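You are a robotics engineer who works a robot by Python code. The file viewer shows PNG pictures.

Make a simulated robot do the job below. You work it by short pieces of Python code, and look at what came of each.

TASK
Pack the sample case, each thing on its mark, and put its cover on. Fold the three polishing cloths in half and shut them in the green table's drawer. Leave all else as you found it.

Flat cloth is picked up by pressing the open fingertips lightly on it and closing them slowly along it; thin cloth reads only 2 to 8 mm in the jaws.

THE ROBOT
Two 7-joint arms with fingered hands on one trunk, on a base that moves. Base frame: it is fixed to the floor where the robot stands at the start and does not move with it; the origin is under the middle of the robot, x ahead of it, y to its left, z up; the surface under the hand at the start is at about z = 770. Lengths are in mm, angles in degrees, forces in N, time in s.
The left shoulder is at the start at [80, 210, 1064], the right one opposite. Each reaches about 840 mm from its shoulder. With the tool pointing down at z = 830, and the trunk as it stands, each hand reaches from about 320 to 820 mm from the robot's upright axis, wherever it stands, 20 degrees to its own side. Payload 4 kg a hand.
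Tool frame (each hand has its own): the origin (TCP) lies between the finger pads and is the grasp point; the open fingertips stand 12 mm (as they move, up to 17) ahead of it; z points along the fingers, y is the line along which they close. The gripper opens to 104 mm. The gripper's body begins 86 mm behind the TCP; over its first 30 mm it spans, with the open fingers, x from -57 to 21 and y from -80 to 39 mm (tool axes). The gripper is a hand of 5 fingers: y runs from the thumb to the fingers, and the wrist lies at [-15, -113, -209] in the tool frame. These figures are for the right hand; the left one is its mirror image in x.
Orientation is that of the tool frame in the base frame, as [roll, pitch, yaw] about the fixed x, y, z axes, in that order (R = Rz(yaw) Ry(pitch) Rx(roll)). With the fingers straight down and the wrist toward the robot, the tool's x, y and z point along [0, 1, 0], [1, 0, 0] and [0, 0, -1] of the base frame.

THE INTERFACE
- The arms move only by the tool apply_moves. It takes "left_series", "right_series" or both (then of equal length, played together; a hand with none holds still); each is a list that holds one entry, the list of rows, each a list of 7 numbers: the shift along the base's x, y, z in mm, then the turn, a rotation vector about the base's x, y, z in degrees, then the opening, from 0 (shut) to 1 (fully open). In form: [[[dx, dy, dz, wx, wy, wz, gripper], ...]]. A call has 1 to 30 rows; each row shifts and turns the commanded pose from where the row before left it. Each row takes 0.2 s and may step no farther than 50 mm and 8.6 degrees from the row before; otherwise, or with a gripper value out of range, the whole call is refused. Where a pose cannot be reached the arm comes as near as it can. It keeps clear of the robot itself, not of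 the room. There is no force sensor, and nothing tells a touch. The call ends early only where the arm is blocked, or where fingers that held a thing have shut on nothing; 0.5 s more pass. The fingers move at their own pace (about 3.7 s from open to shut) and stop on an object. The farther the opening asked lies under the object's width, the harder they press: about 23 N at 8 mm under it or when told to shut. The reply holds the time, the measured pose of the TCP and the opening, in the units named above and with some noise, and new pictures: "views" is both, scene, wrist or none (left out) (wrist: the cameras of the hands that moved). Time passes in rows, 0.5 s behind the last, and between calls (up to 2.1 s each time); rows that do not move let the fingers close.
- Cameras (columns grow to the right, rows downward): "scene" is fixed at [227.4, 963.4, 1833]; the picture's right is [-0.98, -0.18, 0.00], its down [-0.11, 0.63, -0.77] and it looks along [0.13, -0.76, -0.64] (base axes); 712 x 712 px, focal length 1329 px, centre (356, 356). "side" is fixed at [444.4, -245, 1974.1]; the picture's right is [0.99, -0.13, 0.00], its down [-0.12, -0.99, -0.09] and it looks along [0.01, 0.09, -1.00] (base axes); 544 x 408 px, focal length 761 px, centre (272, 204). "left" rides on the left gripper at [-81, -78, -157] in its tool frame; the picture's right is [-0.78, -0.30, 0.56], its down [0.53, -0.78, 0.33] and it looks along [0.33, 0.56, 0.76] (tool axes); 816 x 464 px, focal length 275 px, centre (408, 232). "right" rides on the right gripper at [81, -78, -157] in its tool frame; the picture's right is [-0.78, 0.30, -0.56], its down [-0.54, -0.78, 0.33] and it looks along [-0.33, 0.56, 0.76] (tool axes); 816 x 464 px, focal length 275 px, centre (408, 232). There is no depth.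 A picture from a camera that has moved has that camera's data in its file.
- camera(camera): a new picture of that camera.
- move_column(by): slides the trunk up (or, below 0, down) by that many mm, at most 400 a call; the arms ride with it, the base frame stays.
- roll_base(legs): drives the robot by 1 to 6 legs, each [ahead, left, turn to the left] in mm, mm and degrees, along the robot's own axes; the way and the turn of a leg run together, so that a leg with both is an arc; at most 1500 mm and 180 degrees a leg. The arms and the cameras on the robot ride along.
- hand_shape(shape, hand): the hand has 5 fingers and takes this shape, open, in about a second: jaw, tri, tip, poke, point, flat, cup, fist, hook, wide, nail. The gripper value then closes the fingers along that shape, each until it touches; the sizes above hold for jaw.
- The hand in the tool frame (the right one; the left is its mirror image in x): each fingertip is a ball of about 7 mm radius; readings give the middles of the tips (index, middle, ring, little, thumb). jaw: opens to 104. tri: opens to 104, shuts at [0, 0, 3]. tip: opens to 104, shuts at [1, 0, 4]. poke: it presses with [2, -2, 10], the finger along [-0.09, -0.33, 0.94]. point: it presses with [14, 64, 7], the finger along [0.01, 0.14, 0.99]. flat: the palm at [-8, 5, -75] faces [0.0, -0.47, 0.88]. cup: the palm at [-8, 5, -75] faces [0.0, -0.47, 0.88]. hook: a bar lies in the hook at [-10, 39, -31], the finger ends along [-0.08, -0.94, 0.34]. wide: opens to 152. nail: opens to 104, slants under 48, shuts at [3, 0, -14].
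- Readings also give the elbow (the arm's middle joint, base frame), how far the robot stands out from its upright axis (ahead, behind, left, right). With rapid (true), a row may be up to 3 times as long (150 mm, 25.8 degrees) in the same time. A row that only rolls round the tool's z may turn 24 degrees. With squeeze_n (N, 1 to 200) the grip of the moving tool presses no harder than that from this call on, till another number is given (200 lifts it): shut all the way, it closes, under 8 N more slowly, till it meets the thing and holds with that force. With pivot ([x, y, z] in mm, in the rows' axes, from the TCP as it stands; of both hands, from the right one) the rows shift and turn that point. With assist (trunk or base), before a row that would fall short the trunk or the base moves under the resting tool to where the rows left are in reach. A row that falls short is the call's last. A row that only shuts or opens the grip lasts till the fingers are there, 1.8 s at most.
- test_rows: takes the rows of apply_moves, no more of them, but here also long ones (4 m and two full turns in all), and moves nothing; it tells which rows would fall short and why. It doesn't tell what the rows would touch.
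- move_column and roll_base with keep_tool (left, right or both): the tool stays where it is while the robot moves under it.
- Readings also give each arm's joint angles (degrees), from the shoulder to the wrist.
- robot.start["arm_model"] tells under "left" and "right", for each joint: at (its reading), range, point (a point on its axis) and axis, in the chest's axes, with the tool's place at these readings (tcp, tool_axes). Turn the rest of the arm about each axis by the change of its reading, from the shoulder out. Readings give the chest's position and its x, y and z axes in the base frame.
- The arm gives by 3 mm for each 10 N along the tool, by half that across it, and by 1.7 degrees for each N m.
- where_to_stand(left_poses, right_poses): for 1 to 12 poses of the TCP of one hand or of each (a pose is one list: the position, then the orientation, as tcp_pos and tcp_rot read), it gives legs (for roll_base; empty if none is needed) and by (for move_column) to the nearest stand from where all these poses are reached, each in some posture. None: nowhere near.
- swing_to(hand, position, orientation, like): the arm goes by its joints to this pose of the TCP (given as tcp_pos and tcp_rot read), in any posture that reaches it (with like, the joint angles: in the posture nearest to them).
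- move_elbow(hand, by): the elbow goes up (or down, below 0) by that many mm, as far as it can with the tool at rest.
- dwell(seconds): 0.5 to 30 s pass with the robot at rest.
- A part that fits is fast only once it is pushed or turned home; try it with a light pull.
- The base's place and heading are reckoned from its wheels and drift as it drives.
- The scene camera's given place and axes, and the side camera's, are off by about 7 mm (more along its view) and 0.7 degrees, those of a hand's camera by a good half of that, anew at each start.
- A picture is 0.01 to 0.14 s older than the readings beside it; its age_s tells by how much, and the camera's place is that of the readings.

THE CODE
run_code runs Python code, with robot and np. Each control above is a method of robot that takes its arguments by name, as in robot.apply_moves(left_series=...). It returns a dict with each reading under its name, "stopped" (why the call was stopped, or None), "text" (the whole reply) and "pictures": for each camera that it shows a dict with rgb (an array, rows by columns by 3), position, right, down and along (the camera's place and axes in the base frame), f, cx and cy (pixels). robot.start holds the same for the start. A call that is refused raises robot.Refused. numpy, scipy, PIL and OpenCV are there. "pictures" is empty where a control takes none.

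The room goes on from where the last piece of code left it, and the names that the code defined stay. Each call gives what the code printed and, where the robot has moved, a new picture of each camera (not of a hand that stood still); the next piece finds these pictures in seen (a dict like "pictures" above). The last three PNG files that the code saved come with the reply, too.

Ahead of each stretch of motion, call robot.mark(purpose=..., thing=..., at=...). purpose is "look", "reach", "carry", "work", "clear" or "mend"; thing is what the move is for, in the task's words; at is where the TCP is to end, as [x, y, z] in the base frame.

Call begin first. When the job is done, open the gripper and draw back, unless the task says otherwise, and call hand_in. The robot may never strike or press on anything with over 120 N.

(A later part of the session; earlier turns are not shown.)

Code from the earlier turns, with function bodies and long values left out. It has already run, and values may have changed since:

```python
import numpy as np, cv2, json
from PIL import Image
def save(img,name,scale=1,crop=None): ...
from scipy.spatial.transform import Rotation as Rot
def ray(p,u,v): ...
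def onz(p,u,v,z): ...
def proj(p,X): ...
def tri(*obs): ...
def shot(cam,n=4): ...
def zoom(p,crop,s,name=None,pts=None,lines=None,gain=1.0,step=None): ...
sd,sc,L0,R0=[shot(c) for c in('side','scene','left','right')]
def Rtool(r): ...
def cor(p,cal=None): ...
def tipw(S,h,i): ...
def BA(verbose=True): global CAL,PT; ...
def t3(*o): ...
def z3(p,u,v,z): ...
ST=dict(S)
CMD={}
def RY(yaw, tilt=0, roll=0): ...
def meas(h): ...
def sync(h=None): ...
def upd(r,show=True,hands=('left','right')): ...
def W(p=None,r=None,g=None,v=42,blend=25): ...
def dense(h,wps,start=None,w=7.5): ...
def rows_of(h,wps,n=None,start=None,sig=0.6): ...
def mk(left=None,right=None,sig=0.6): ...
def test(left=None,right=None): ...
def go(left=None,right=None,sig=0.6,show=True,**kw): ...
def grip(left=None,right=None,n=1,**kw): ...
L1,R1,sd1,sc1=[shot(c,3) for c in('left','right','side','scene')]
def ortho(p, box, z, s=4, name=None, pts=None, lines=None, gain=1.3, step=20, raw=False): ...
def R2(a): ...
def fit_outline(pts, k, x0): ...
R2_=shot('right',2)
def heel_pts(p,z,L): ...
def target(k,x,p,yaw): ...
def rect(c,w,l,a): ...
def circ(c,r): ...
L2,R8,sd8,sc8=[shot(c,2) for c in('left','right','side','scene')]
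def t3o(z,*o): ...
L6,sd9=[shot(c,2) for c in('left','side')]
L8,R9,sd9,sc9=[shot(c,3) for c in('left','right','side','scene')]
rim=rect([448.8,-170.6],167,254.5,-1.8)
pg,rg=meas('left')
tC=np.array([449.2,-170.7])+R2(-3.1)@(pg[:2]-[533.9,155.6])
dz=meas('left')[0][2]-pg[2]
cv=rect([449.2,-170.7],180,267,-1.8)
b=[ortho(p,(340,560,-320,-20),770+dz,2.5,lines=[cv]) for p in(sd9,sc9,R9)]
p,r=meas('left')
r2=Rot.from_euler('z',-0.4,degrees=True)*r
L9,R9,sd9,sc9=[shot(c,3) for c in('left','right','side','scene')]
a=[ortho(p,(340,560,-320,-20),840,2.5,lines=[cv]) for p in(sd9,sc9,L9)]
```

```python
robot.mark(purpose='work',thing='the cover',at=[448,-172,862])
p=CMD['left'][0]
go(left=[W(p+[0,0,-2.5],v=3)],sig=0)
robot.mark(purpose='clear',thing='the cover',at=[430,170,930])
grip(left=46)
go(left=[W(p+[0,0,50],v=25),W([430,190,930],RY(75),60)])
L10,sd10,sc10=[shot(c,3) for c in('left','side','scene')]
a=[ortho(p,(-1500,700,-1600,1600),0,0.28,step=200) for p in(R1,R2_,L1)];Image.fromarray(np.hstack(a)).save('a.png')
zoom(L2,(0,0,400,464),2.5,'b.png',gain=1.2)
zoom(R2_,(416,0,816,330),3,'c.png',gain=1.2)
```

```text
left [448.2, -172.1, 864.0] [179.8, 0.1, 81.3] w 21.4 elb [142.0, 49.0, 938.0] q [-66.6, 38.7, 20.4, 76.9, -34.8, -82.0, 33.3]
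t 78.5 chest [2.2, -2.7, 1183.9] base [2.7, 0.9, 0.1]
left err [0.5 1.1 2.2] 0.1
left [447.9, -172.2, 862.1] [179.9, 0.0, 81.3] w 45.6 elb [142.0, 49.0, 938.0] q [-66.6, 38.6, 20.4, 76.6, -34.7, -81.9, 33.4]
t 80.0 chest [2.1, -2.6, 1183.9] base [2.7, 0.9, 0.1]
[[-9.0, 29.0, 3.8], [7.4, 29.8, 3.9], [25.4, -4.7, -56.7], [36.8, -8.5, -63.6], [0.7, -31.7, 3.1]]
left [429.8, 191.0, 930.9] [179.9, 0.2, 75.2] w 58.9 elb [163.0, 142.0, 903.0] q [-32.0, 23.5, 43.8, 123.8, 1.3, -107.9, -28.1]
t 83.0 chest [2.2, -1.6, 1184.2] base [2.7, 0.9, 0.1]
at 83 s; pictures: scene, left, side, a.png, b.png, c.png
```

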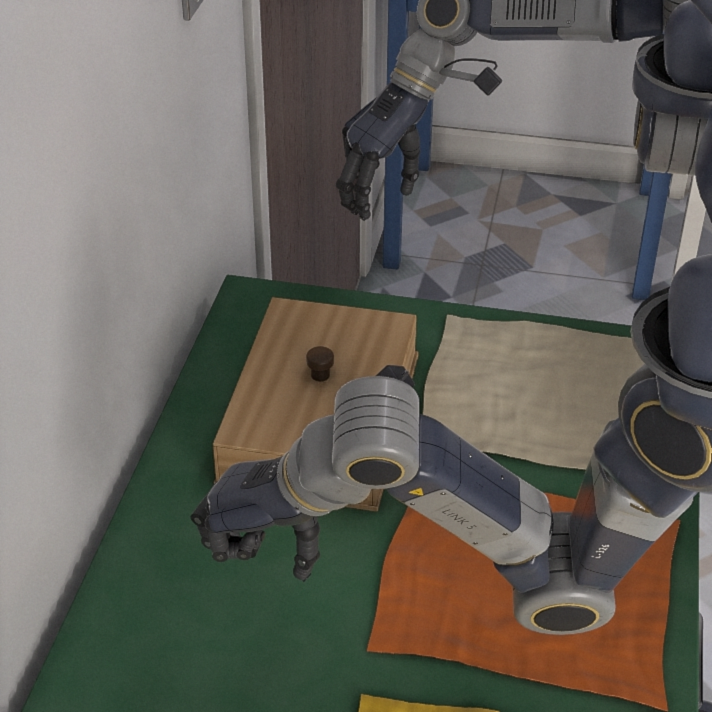

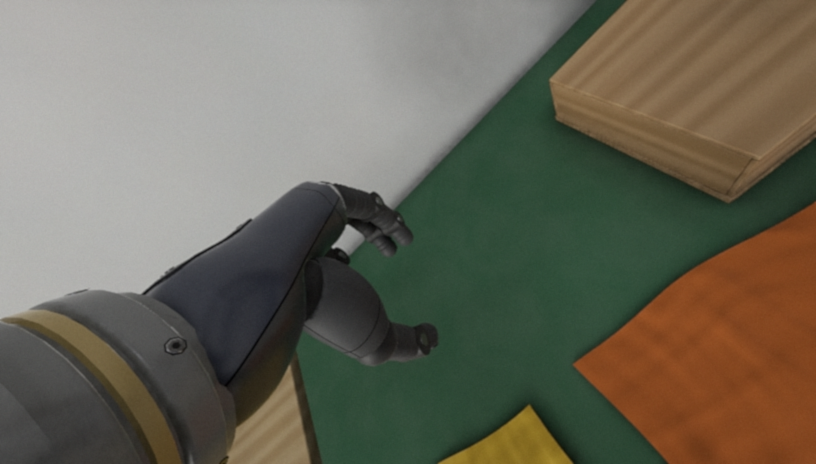

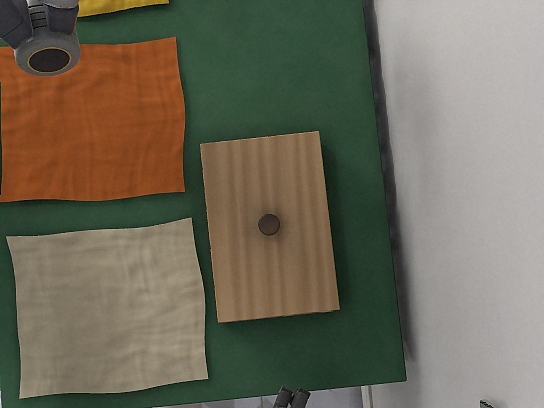

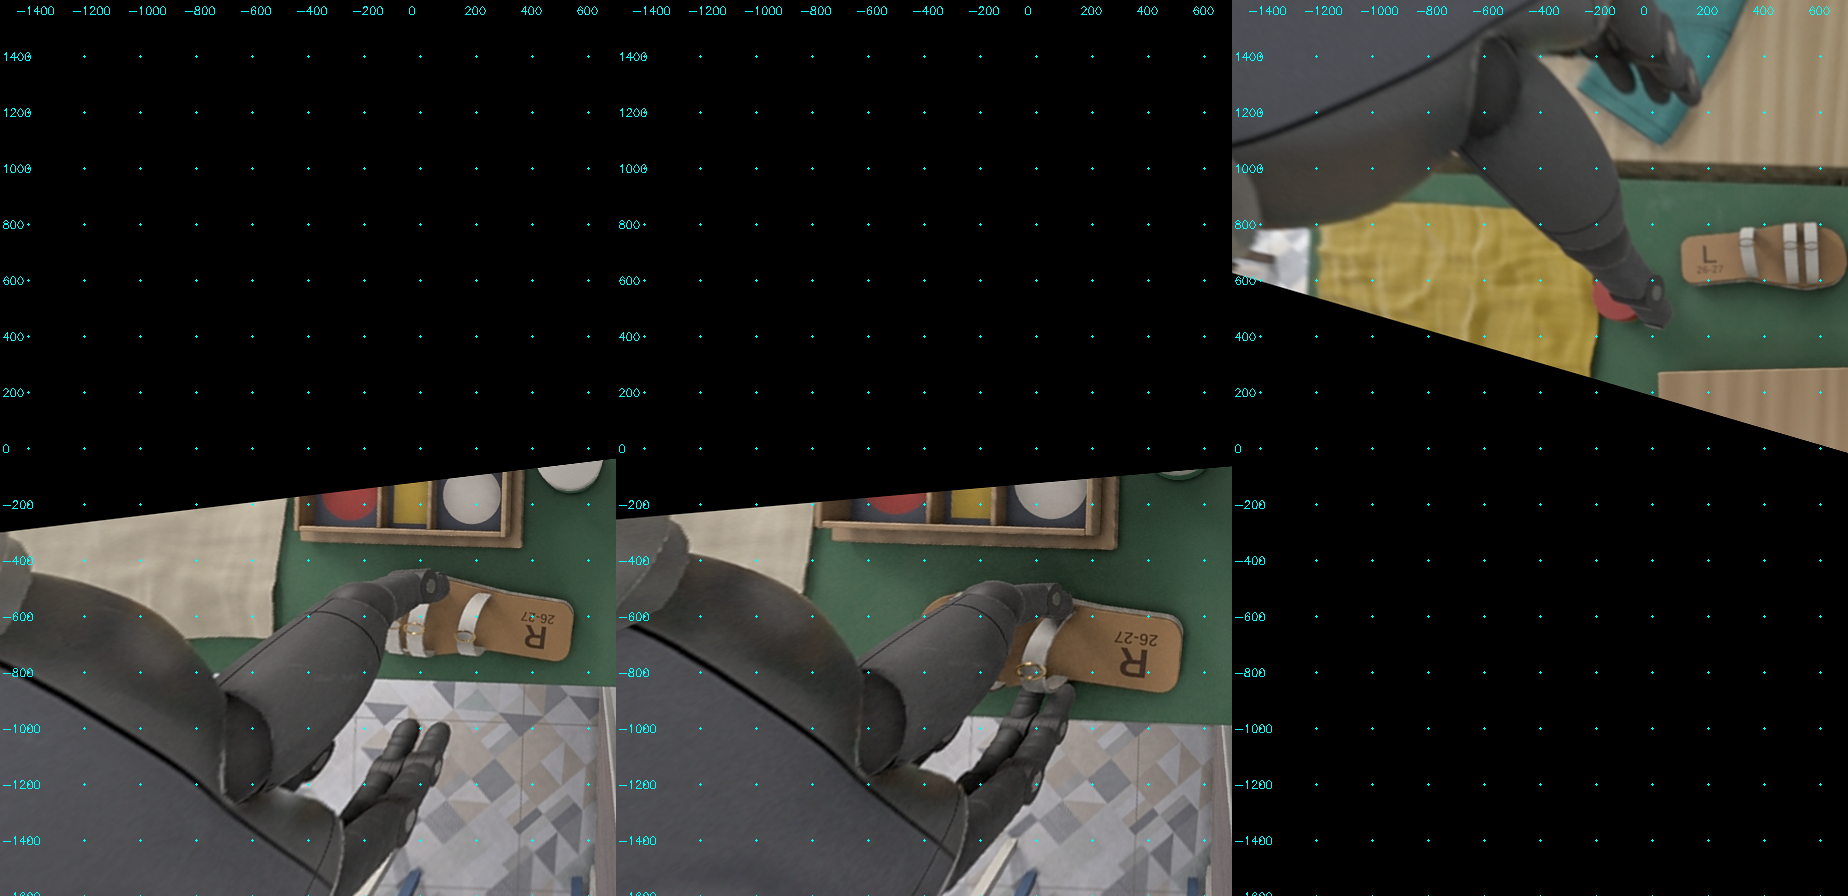

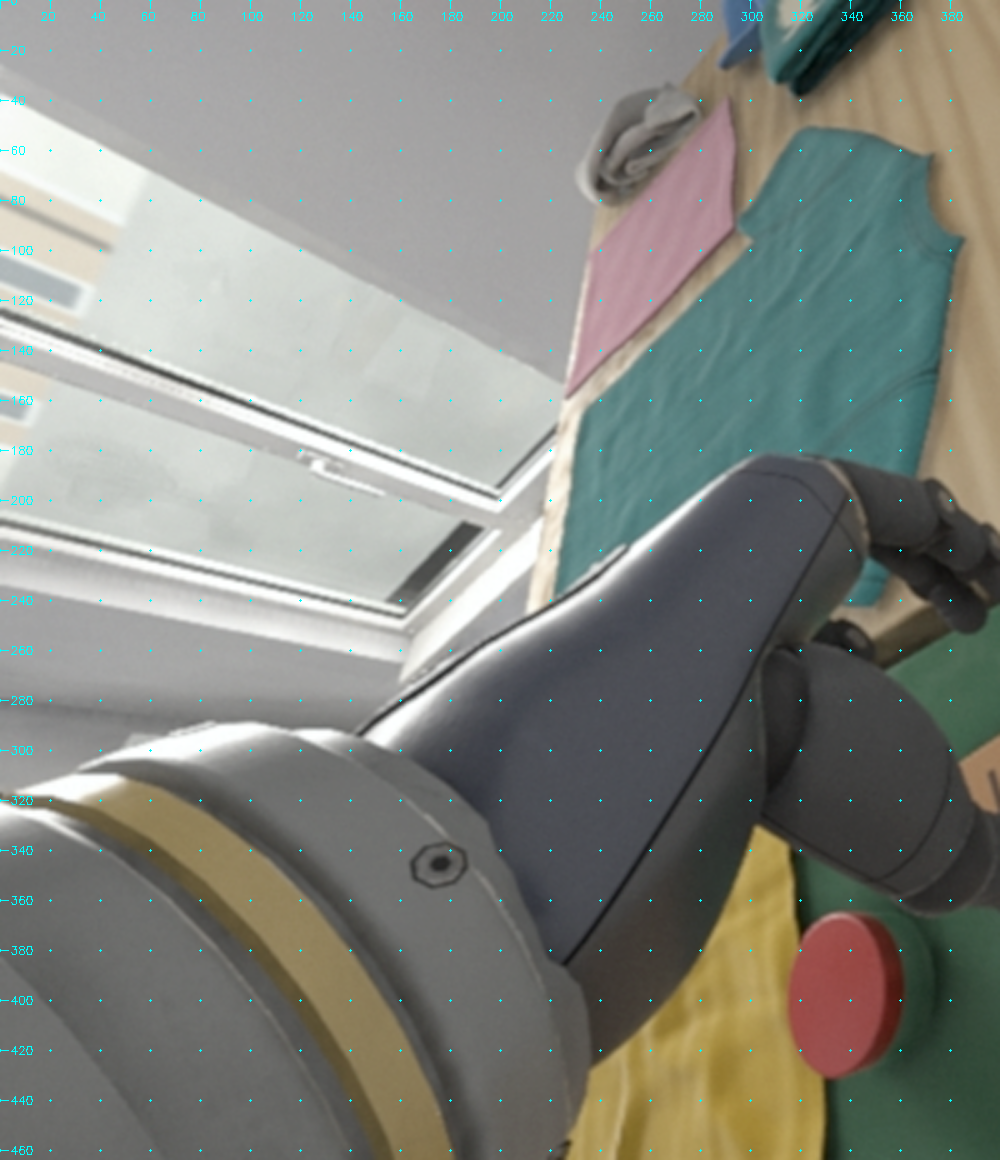

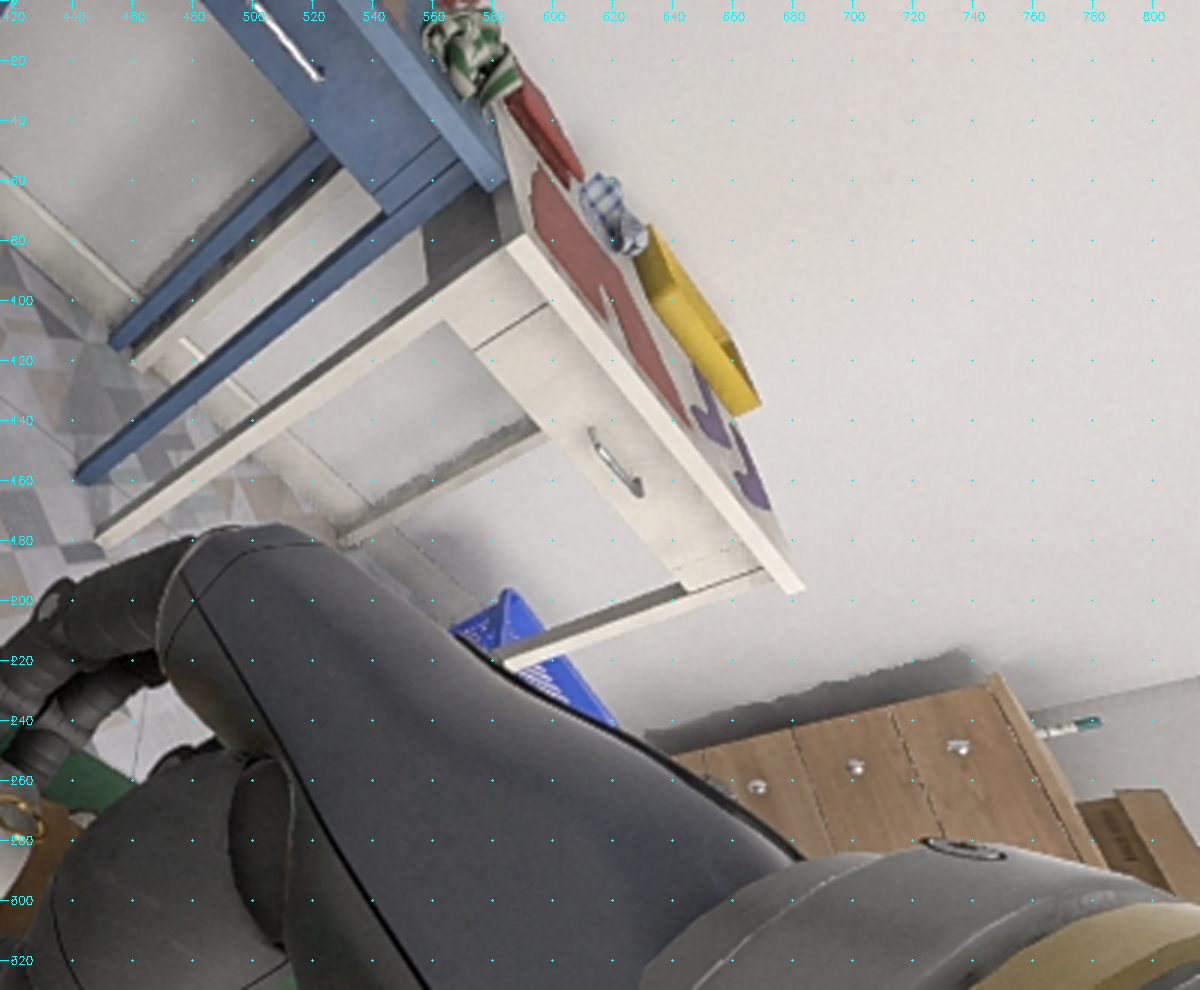

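```python
robot.mark(purpose='reach',thing="the green table's drawer",at=[-90,-440,910])
r=upd(robot.roll_base(legs=[[-520,0,0]]));sync();print(r['text'])
L11,R11,sd11,sc11=[shot(c,3) for c in('left','right','side','scene')]
zoom(L11,(0,0,816,464),2,'a.png',gain=1.4);zoom(R11,(0,0,816,464),2,'b.png',gain=1.4)
```

```text
left [-93.1, 187.1, 931.2] [179.9, 0.1, 74.8] w 58.9 elb [-359.0, 140.0, 903.0] q [-32.1, 23.5, 43.7, 123.6, 1.1, -107.6, -28.0]
right [-109.2, -444.4, 910.5] [179.8, 0.2, 139.3] w 62.4 elb [-467.0, -510.0, 1167.0] q [90.0, 86.2, -98.8, 80.7, 122.5, -63.9, -69.7]
t 85.9 chest [-524.0, -1.7, 1184.2] base [-523.1, 3.9, -0.4]
clock: 85.9
left_tcp_pos: [-93.1, 187.1, 931.2]
left_tcp_rot: [179.9, 0.1, 74.8]
left_grip_width: 58.9
left_shape: tri
left_fingertips: [[-8.6, 37.3, 4.2], [8.5, 36.5, 4.5], [24.3, -7.0, -54.7], [37.9, -7.3, -62.1], [-0.4, -37.7, 2.8]]
left_joint angles: [-32.1, 23.5, 43.7, 123.6, 1.1, -107.6, -28.0]
left_elbow: [-359.0, 140.0, 903.0]
right_tcp_pos: [-109.2, -444.4, 910.5]
right_tcp_rot: [179.8, 0.2, 139.3]
right_grip_width: 62.4
right_shape: tri
right_fingertips: [[8.5, 37.4, 3.9], [-9.2, 38.5, 3.9], [-24.8, -6.7, -55.5], [-35.8, -7.9, -62.0], [0.0, -39.1, 2.6]]
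right_joint angles: [90.0, 86.2, -98.8, 80.7, 122.5, -63.9, -69.7]
right_elbow: [-467.0, -510.0, 1167.0]
trunk travel left (down, up): [-559.0, 281.0]
robot x, y, heading: [-523.1, 3.9, -0.4]
stands out: [500.0, 270.0, 300.0, 600.0]
chest position: [-524.0, -1.7, 1184.2]
chest axes: [[1.0, -0.0086, 0.0009], [0.0086, 1.0, 0.0013], [-0.0009, -0.0013, 1.0]]
at 86 s; pictures: scene, right, left, side, a.png, b.png
```

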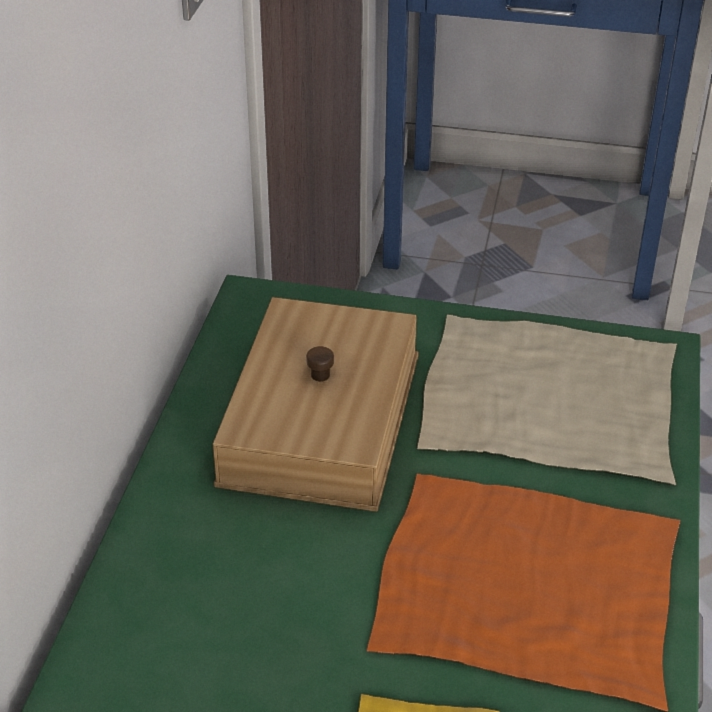

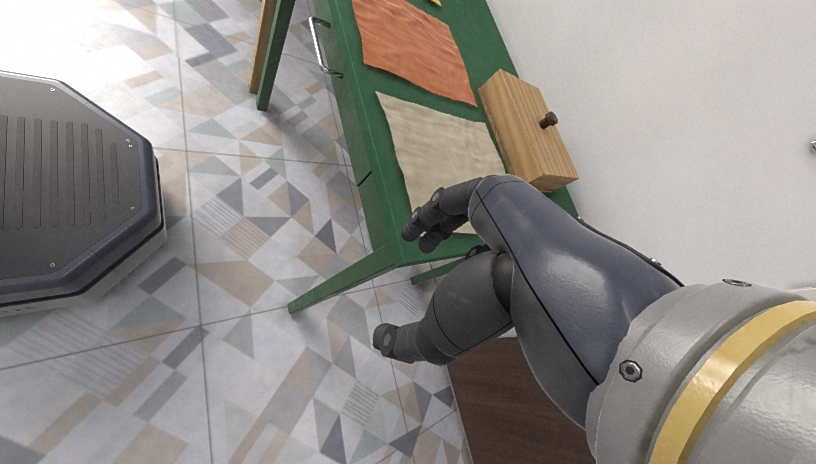

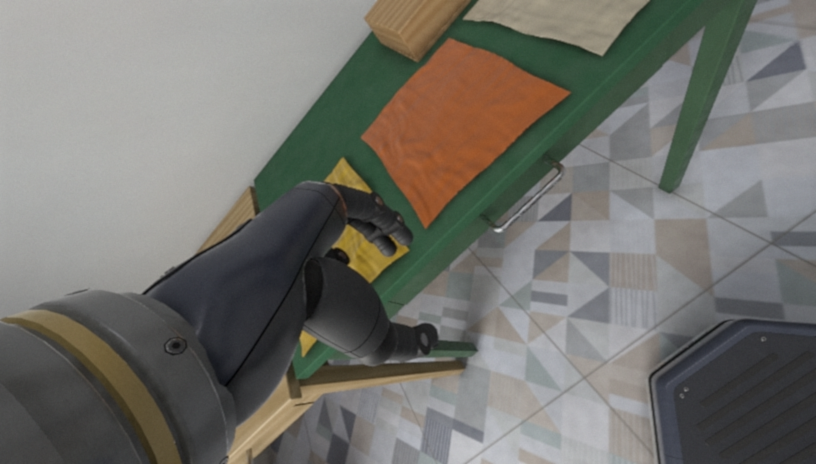

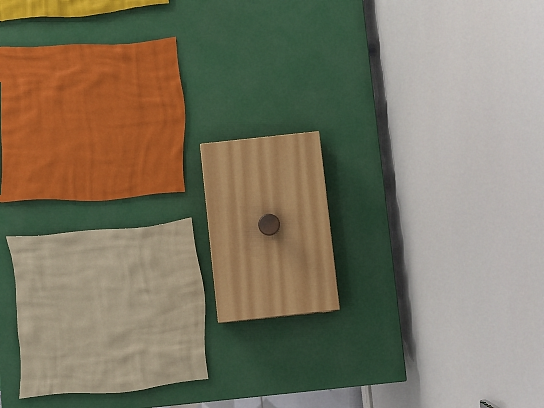

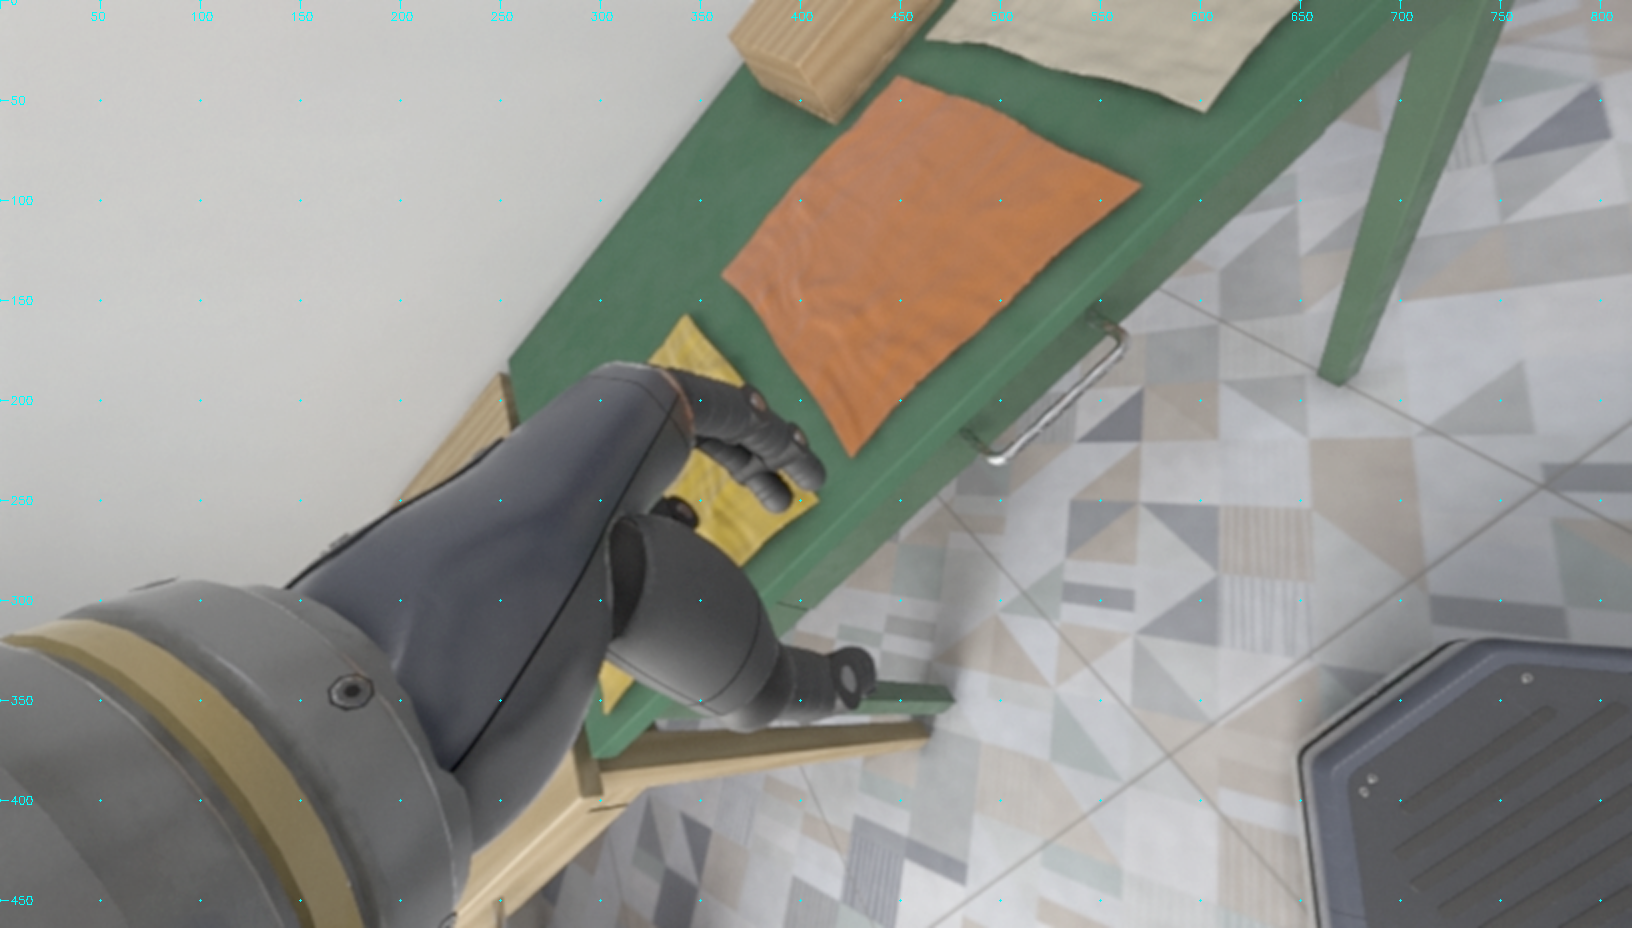

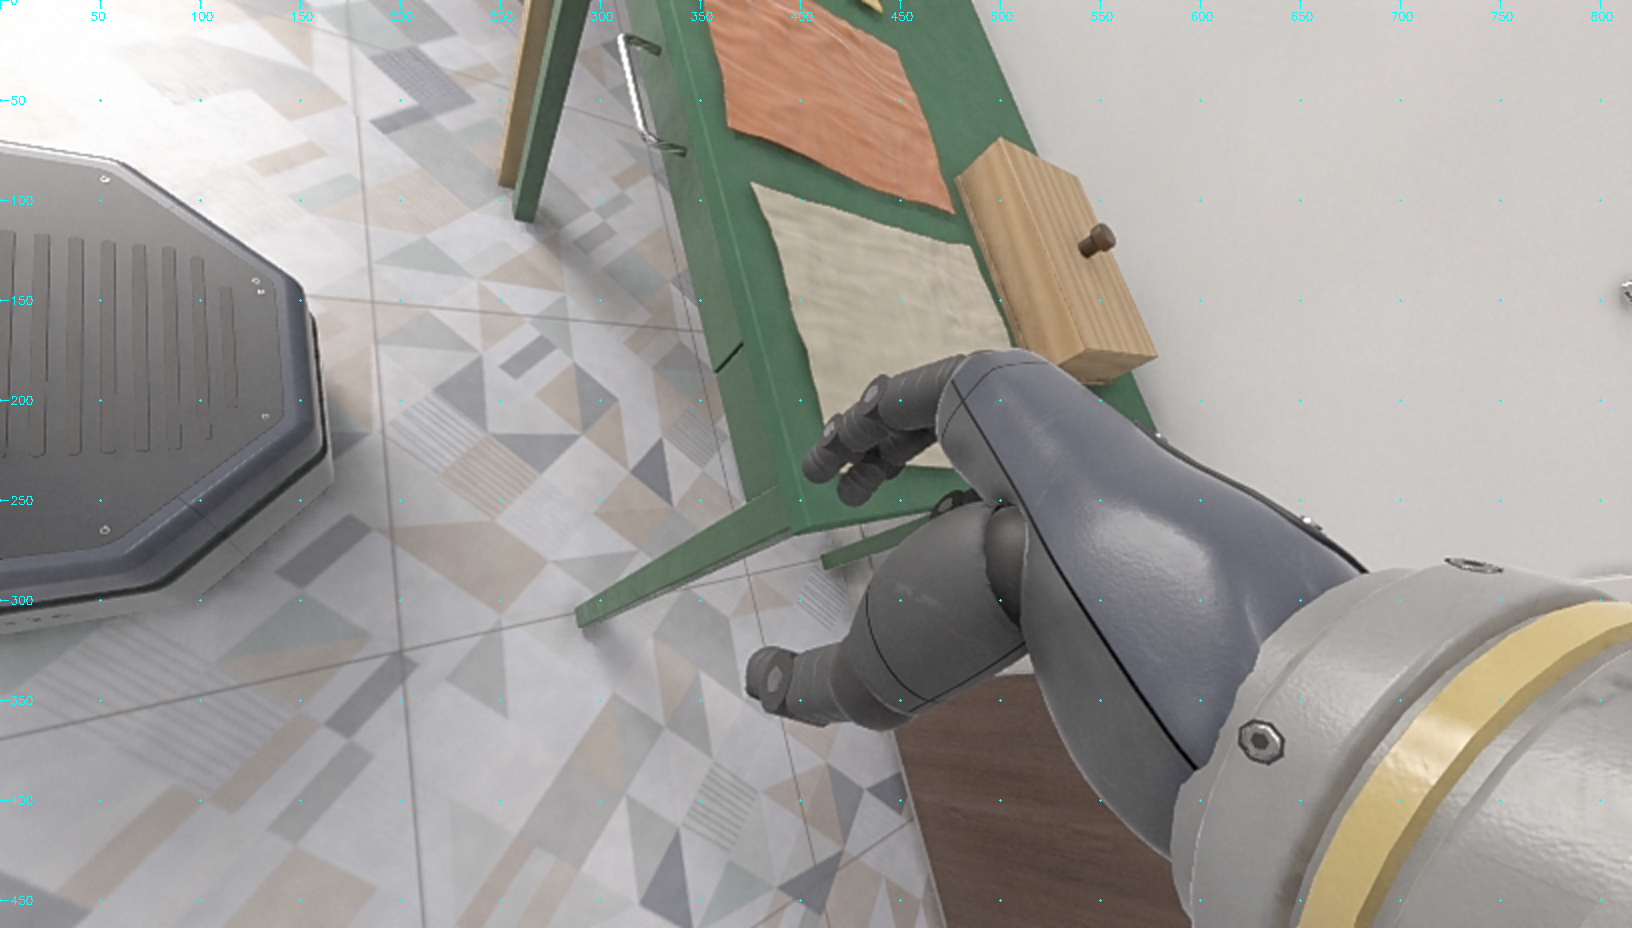

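```python
a=zoom(L11,(470,140,580,250),7,gain=1.5);b=zoom(R11,(280,0,390,110),7,gain=1.5);Image.fromarray(np.hstack([a,b])).save('a.png')
a=zoom(L11,(330,0,630,320),3,gain=1.3);b=zoom(R11,(330,0,600,320),3,gain=1.3);Image.fromarray(np.hstack([a,b])).save('b.png')
a=zoom(sc11,(350,300,712,712),2.5,gain=1.2);b=zoom(sd11,(0,0,230,408),2.5,gain=1.2);Image.fromarray(np.hstack([a[:1020],b[:1020]])).save('c.png')
```

```text
at 86 s; pictures: a.png, b.png, c.png
```

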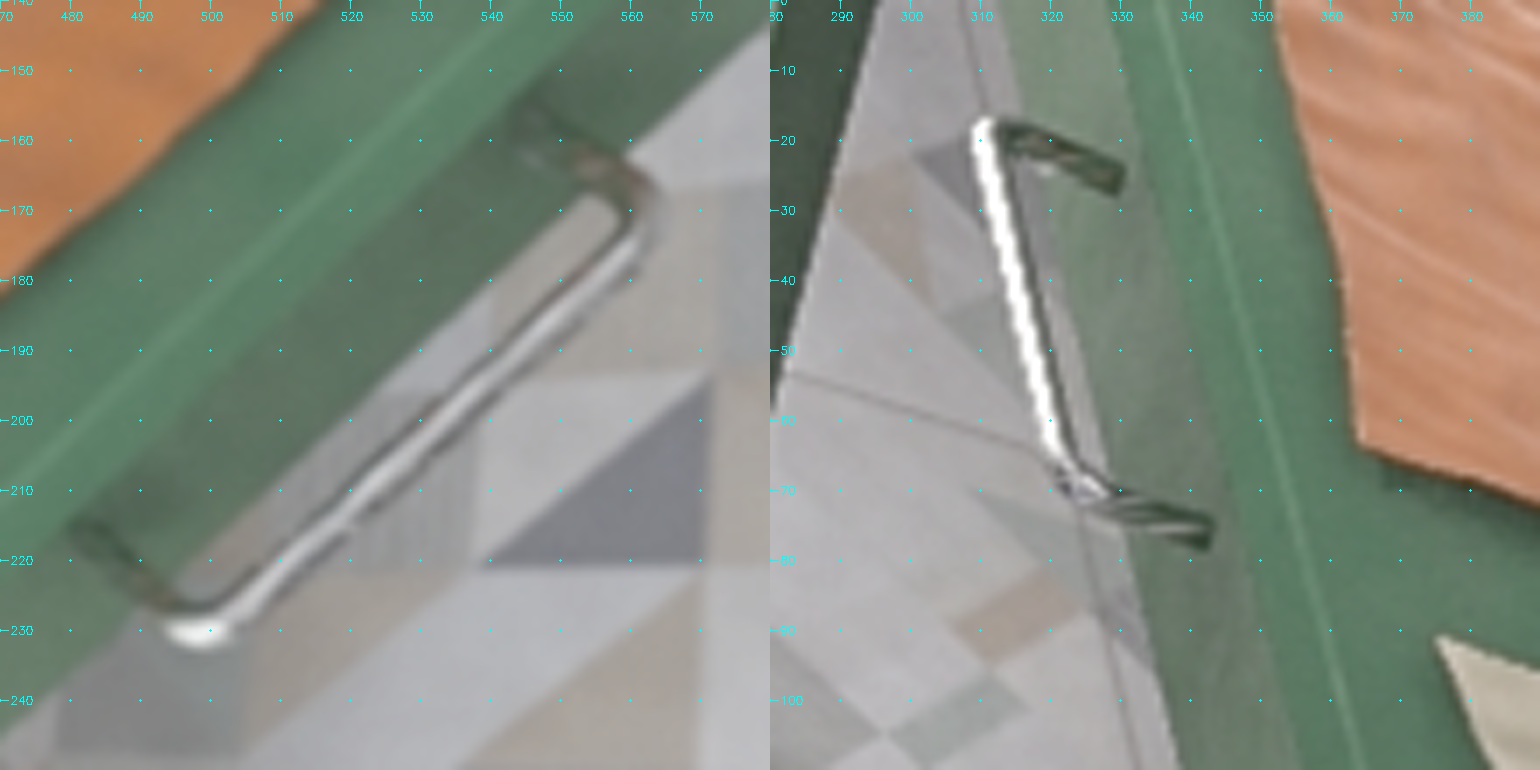

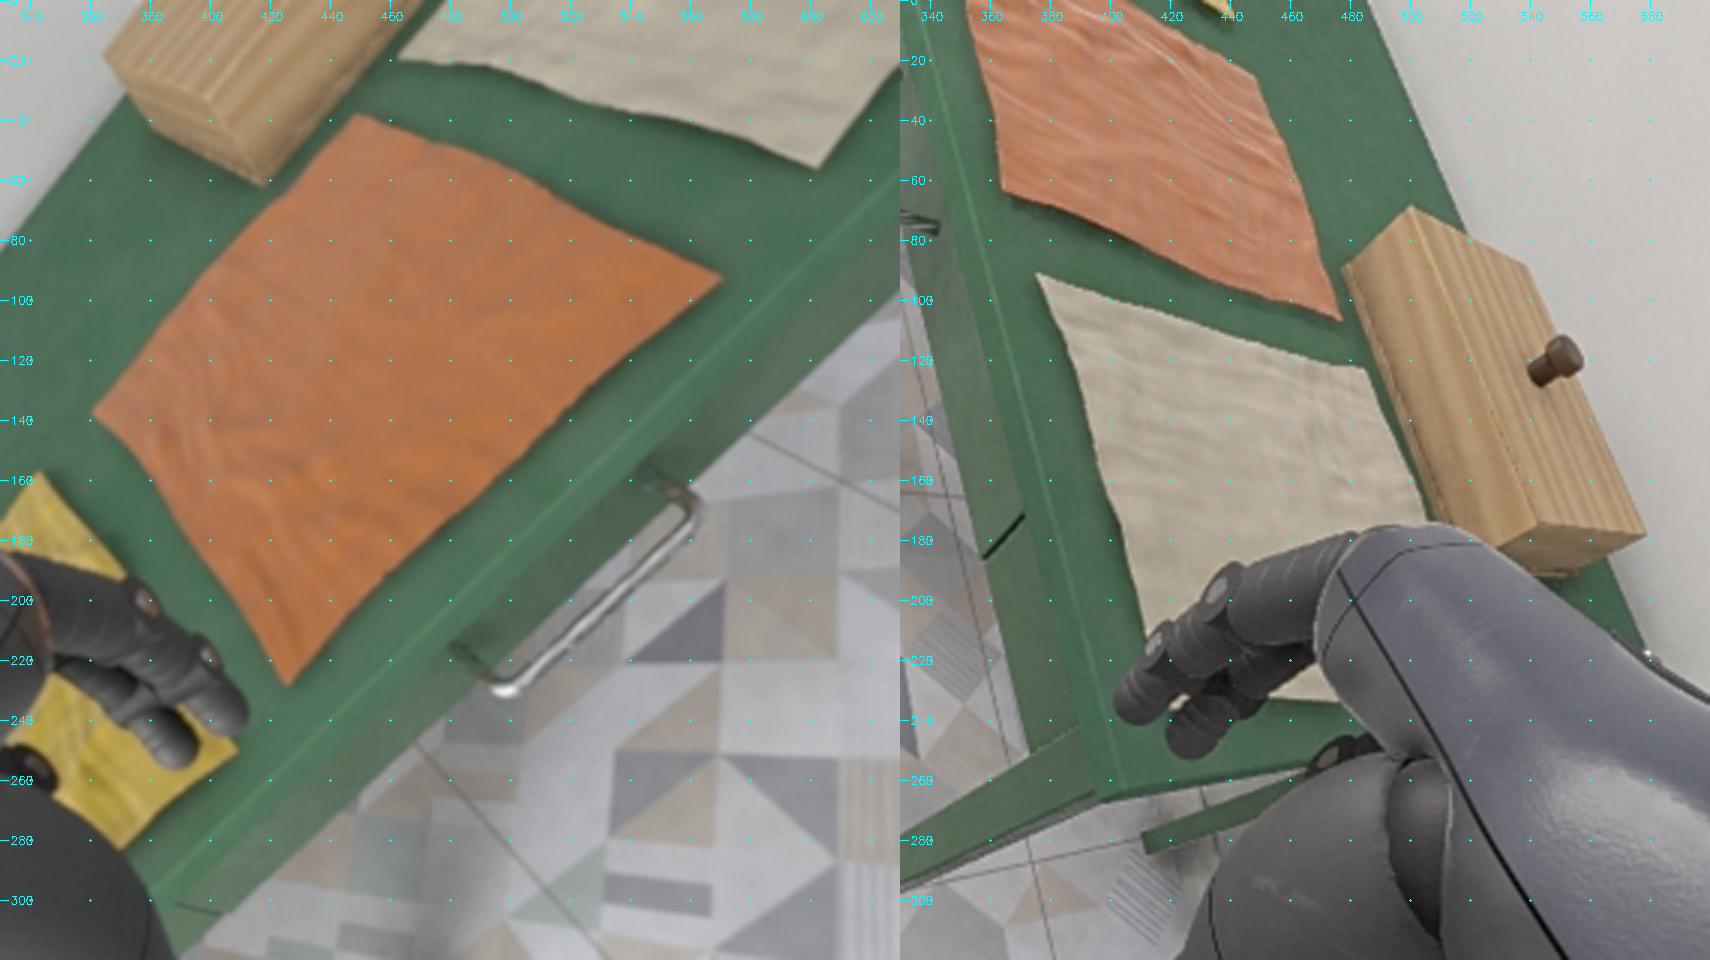

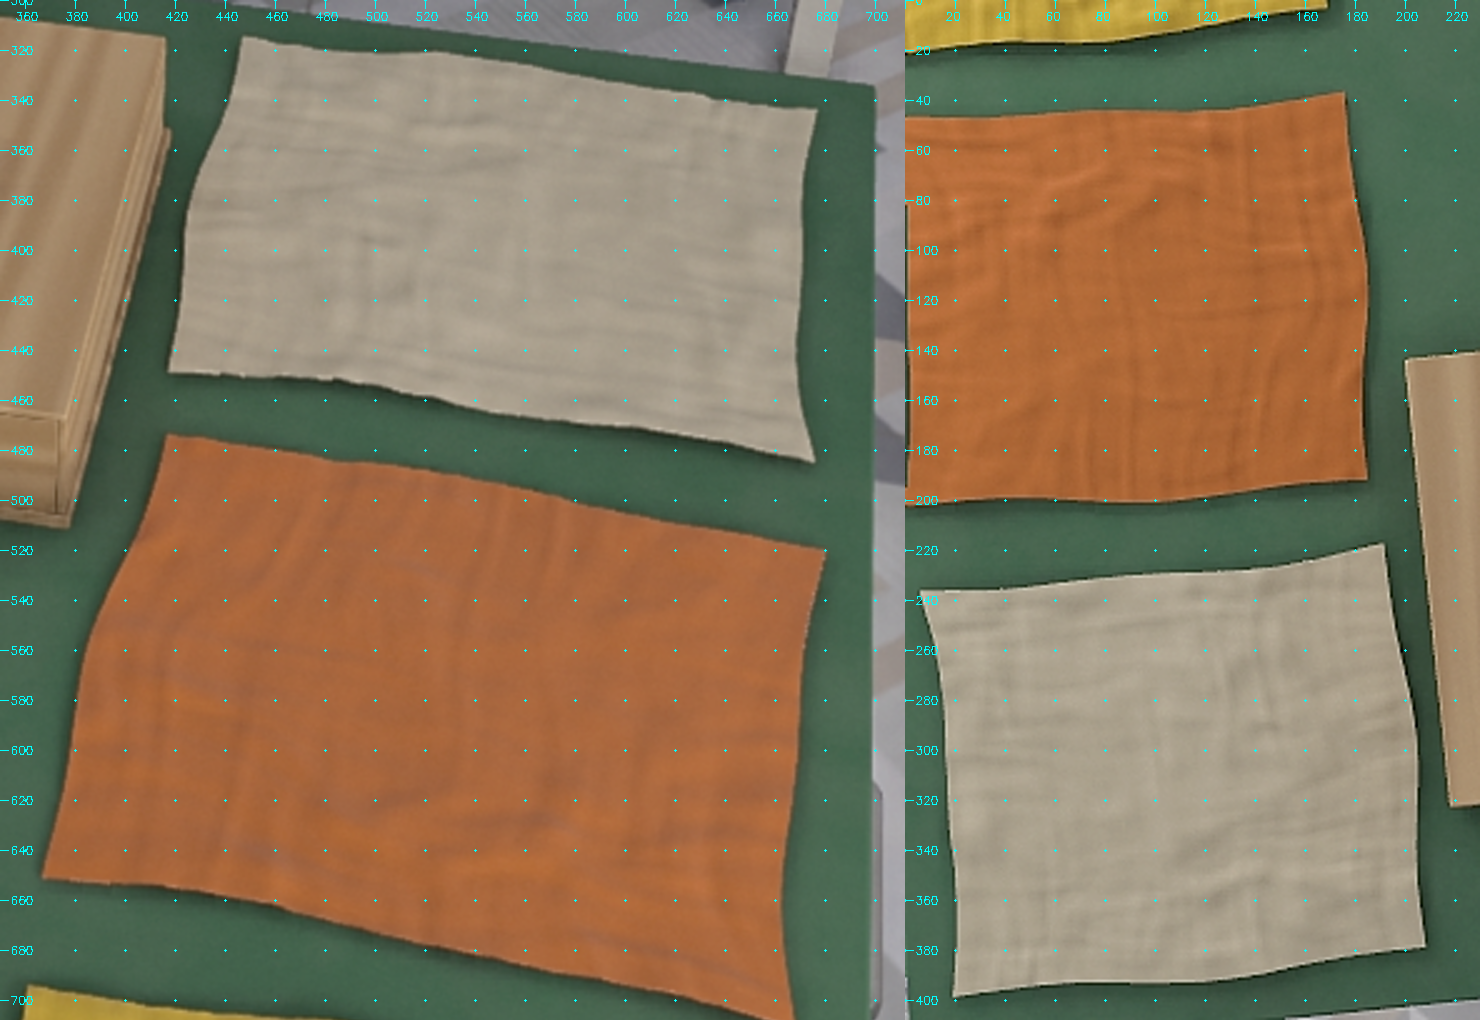

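```python
C={'be_FL':[(sd11,191.6,217.4),(sc11,417.2,449),(L11,462.3,19.3),(R11,485.5,123)],
'be_NL':[(sd11,6,236.4),(sc11,676,485),(L11,602.5,56.3),(R11,375,90.7)],
'or_FR':[(sd11,185,191.8),(sc11,416.5,473.6),(L11,448.7,37.5),(R11,477.7,107.3)],
'or_FL':[(sd11,176,36.8),(sc11,366.6,651.3),(L11,360.3,137),(R11,448.3,25.3)],
'y_FR':[(sd11,169,2.6),(sc11,361,694),(L11,343,156.5),(R11,441,6.5)]}
for k,o in C.items(): print(k,t3(*o[:2]),t3(*o[2:]))
print('or_NR',t3((L11,571.5,92.5),(R11,363.7,63.5)),z3(sc11,680,520,778))
print('be_FR',t3((sd11,208,378.8),(sc11,446.5,314.5)),'be_NR',t3((sd11,19.3,398.8),(sc11,677,343.6)))
print('or_NL',z3(L11,426,228.5,778),z3(sc11,667.5,710,778))
print('y_NR',z3(L11,409.5,250,778),'y_NL',z3(L11,302.5,356,778),'y_FL',z3(L6,392,412,778),'y_FR',z3(L6,666,221,778))
print('handle L foot',t3((L11,481,215.5),(R11,330,25.3)),'R foot',t3((L11,544.5,157),(R11,343,76.3)))
print('handle L knee',t3((L11,498.5,231),(R11,310.5,17.5)),'R knee',t3((L11,563,169.5),(R11,323.5,70.5)))
print('table corner NR',z3(R11,405,263,770),z3(sc11,700,334.5,770),'edge',z3(L11,470,207,770),z3(L11,552,140,770),z3(L11,298,377,770),z3(R11,335.5,0,770),z3(sc11,698.5,700,770))
def onx(p,u,v,x):
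    o,d=ray(cor(p),u,v);return o+d*(x-o[0])/d[0]
for x in (35,45): print(x,'drawer R edge',onx(R11,371.5,171.5,x),onx(R11,358,186,x),'L edge',onx(L11,389,301.5,x+15),onx(L11,403.5,304.5,x+15))
```

```text
be_FL (array([ 331.1, -135.7,  773.6]), [0.0, 0.0]) (array([ 324.1, -138.2,  775.2]), [0.4, 0.4])
be_NL (array([  38.5, -126.6,  774.5]), [0.0, 0.0]) (array([  33.1, -128.9,  775.7]), [0.2, 0.2])
or_FR (array([326.2, -94.2, 775.3]), [0.2, 0.2]) (array([317.7, -97.5, 775.9]), [1.0, 1.0])
or_FL (array([342.2, 157.2, 773.3]), [0.0, 0.0]) (array([332.9, 151.8, 775.4]), [1.1, 1.1])
y_FR (array([338.6, 212.5, 779.9]), [0.1, 0.1]) (array([326.9, 205.4, 779.9]), [1.9, 1.9])
or_NR (array([ 28.1, -75.4, 775.4]), [0.9, 0.9]) [ 35.6 -69.7 778. ]
be_FR (array([ 326.1, -386.6,  777.4]), [0.4, 0.4]) be_NR (array([  33.9, -378.2,  776.4]), [0.2, 0.2])
or_NL [ 44.4 174.4 778. ] [ 51.6 180.  778. ]
y_NR [ 39.1 213.2 778. ] y_NL [ 46.5 463.3 778. ] y_FL [340.6 463.  778. ] y_FR [337.1 212.4 778. ]
handle L foot (array([ 41.5, 105.5, 695.6]), [2.4, 2.4]) R foot (array([ 37.3, -22.6, 694.6]), [0.9, 0.9])
handle L knee (array([  1.2, 105.6, 695.6]), [1.9, 1.9]) R knee (array([  0.4, -20. , 693.6]), [2.0, 2.0])
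table corner NR [  -1.  -412.8  770. ] [   3.3 -410.3  770. ] edge [ 21.6 110.7 770. ] [  4.1 -16.4 770. ] [ 29.7 493.2 770. ] [ 12.   60.8 770. ] [ 21.  157.6 770. ]
35 drawer R edge [  35.  -234.2  701.6] [  35.  -233.5  645.7] L edge [ 50.  319.8 701.7] [ 50.  318.8 658. ]
45 drawer R edge [  45.  -225.7  687.4] [  45.  -225.   629.3] L edge [ 60.  327.8 685.6] [ 60.  326.7 640.1]
at 86 s; pictures: none, as the robot has not moved
```

```python
def RB(a,yaw=-2):
    return Rot.from_euler('z',yaw,degrees=True)*Rot.from_euler('y',a,degrees=True)*Rot.from_matrix(np.array([[0,-1,0],[0,0,-1],[1,0,0]]).T)
def longrows(h,wps):
    p,r,g=CMD[h];rows=[]
    for k in wps:
        p2=p if k['p'] is None else np.array(k['p'],float);r2=r if k['r'] is None else k['r']
        rows.append([*map(float,p2-p),*map(float,np.degrees((r2*r.inv()).as_rotvec())),float(g)]);p,r=p2,r2
    return rows
def ltest(left=None,right=None):
    r=robot.test_rows(**{h+'_series':[longrows(h,w)] for h,w in(('left',left),('right',right)) if w});print(r['text'].split('\n')[:-1] if 'fingertips' in r['text'] else r['text']);return r
rb=RB(10)
for sgn in(1,-1):
    mid=rb*Rot.from_rotvec(np.radians(90*sgn)*np.array([0,.6,.8]))
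    print(sgn,mid.as_matrix().round(1).T.tolist(),np.degrees((mid*CMD['left'][1].inv()).magnitude()))
    ltest(left=[W([-90,120,810],mid),W([-50,68,705],rb),W([14,65,693]),W([-140,70,693]),W([-240,74,693]),W([-320,77,693])])
ltest(left=[W([-90,120,810],RY(85,45)),W([-50,68,705],RY(88,82)),W([14,65,693]),W([-140,70,693]),W([-240,74,693]),W([-320,77,693])])
```

```text
1 [[-0.7, 0.0, -0.7], [0.4, 0.8, -0.4], [0.5, -0.6, -0.6]] 100.47849576330965
["left hand would fall short: row 4, 5, 6 (row 4: the arm would meet the robot's body; short by 4.0 mm and 0.0 degrees; another posture of the arm reaches the last pose; with assist the robot looks for a place from which the rows are in reach)"]
-1 [[0.7, -0.0, 0.7], [0.4, -0.8, -0.4], [0.6, 0.6, -0.6]] 80.50214708732325
['every row is in reach']
['left hand would fall short: row 3, 4, 5, 6 (row 3: joint 4 at its end (1 is at the shoulder); short by 63.0 mm and 0.0 degrees; the last pose is in reach with the trunk moved by -50.0 mm; with assist the robot looks for a place from which the rows are in reach)']
at 86 s; pictures: scene, side
```

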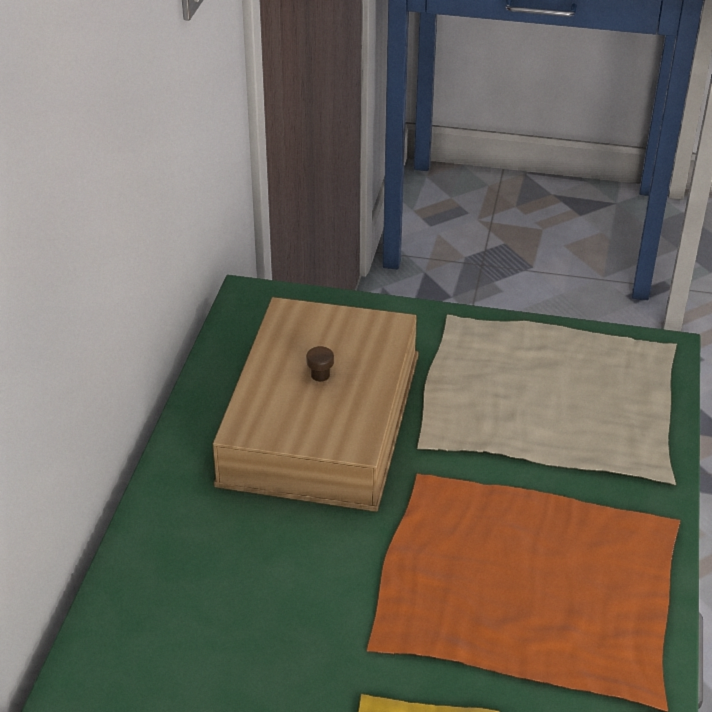

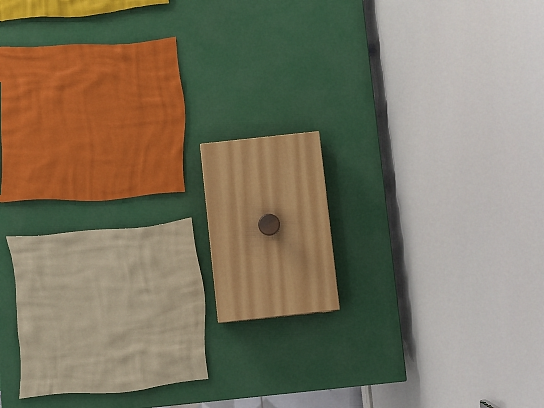

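```python
robot.mark(purpose='reach',thing="the drawer's handle",at=[14,65,693])
upd(robot.hand_shape(shape='jaw',hand='left'),False);sync('left');CMD['left'][2]=1
mid=rb*Rot.from_rotvec(np.radians(-90)*np.array([0,.6,.8]))
go(left=[W([-95,120,800],mid,60),W([-60,68,706],rb,40),W([-40,66,702],v=15)])
L12,R12,sc12=[shot(c,3) for c in('left','right','scene')]
print(ST['left_fingertips'])
TL=[tipw(ST,'left',i) for i in range(5)];print(np.array(TL))
bar=np.array([[41.5,105.5,695.6],[1.2,105.6,695.6],[0.4,-20,693.6],[37.3,-22.6,694.6]])
zoom(L12,(250,100,750,464),3,'a.png',gain=1.5,lines=[proj(cor(L12),bar)],pts=proj(cor(L12),TL))
zoom(R12,(200,0,400,130),7,'b.png',gain=1.3,lines=[proj(cor(R12),bar)],pts=proj(cor(R12),TL))
```

```text
left [-40.9, 66.9, 701.9] [-100.3, 0.3, -92.1] w 39.8 elb [-467.0, 239.0, 886.0] q [-60.0, -4.0, 23.3, 83.1, -30.6, -47.0, -129.9]
t 92.9 chest [-520.6, -1.8, 1184.2] base [-524.0, 1.0, -0.4]
[[-5.2, 26.8, 3.7], [10.6, 27.8, 3.9], [26.7, 28.0, 0.4], [43.8, 29.8, -11.9], [-0.3, -27.6, 3.0]]
[[-41.9  72.3 674.9]
 [-42.4  56.5 673.8]
 [-46.5  40.5 674.1]
 [-59.5  23.9 674.5]
 [-33.   66.8 728.5]]
at 93 s; pictures: scene, left, side, a.png, b.png
```

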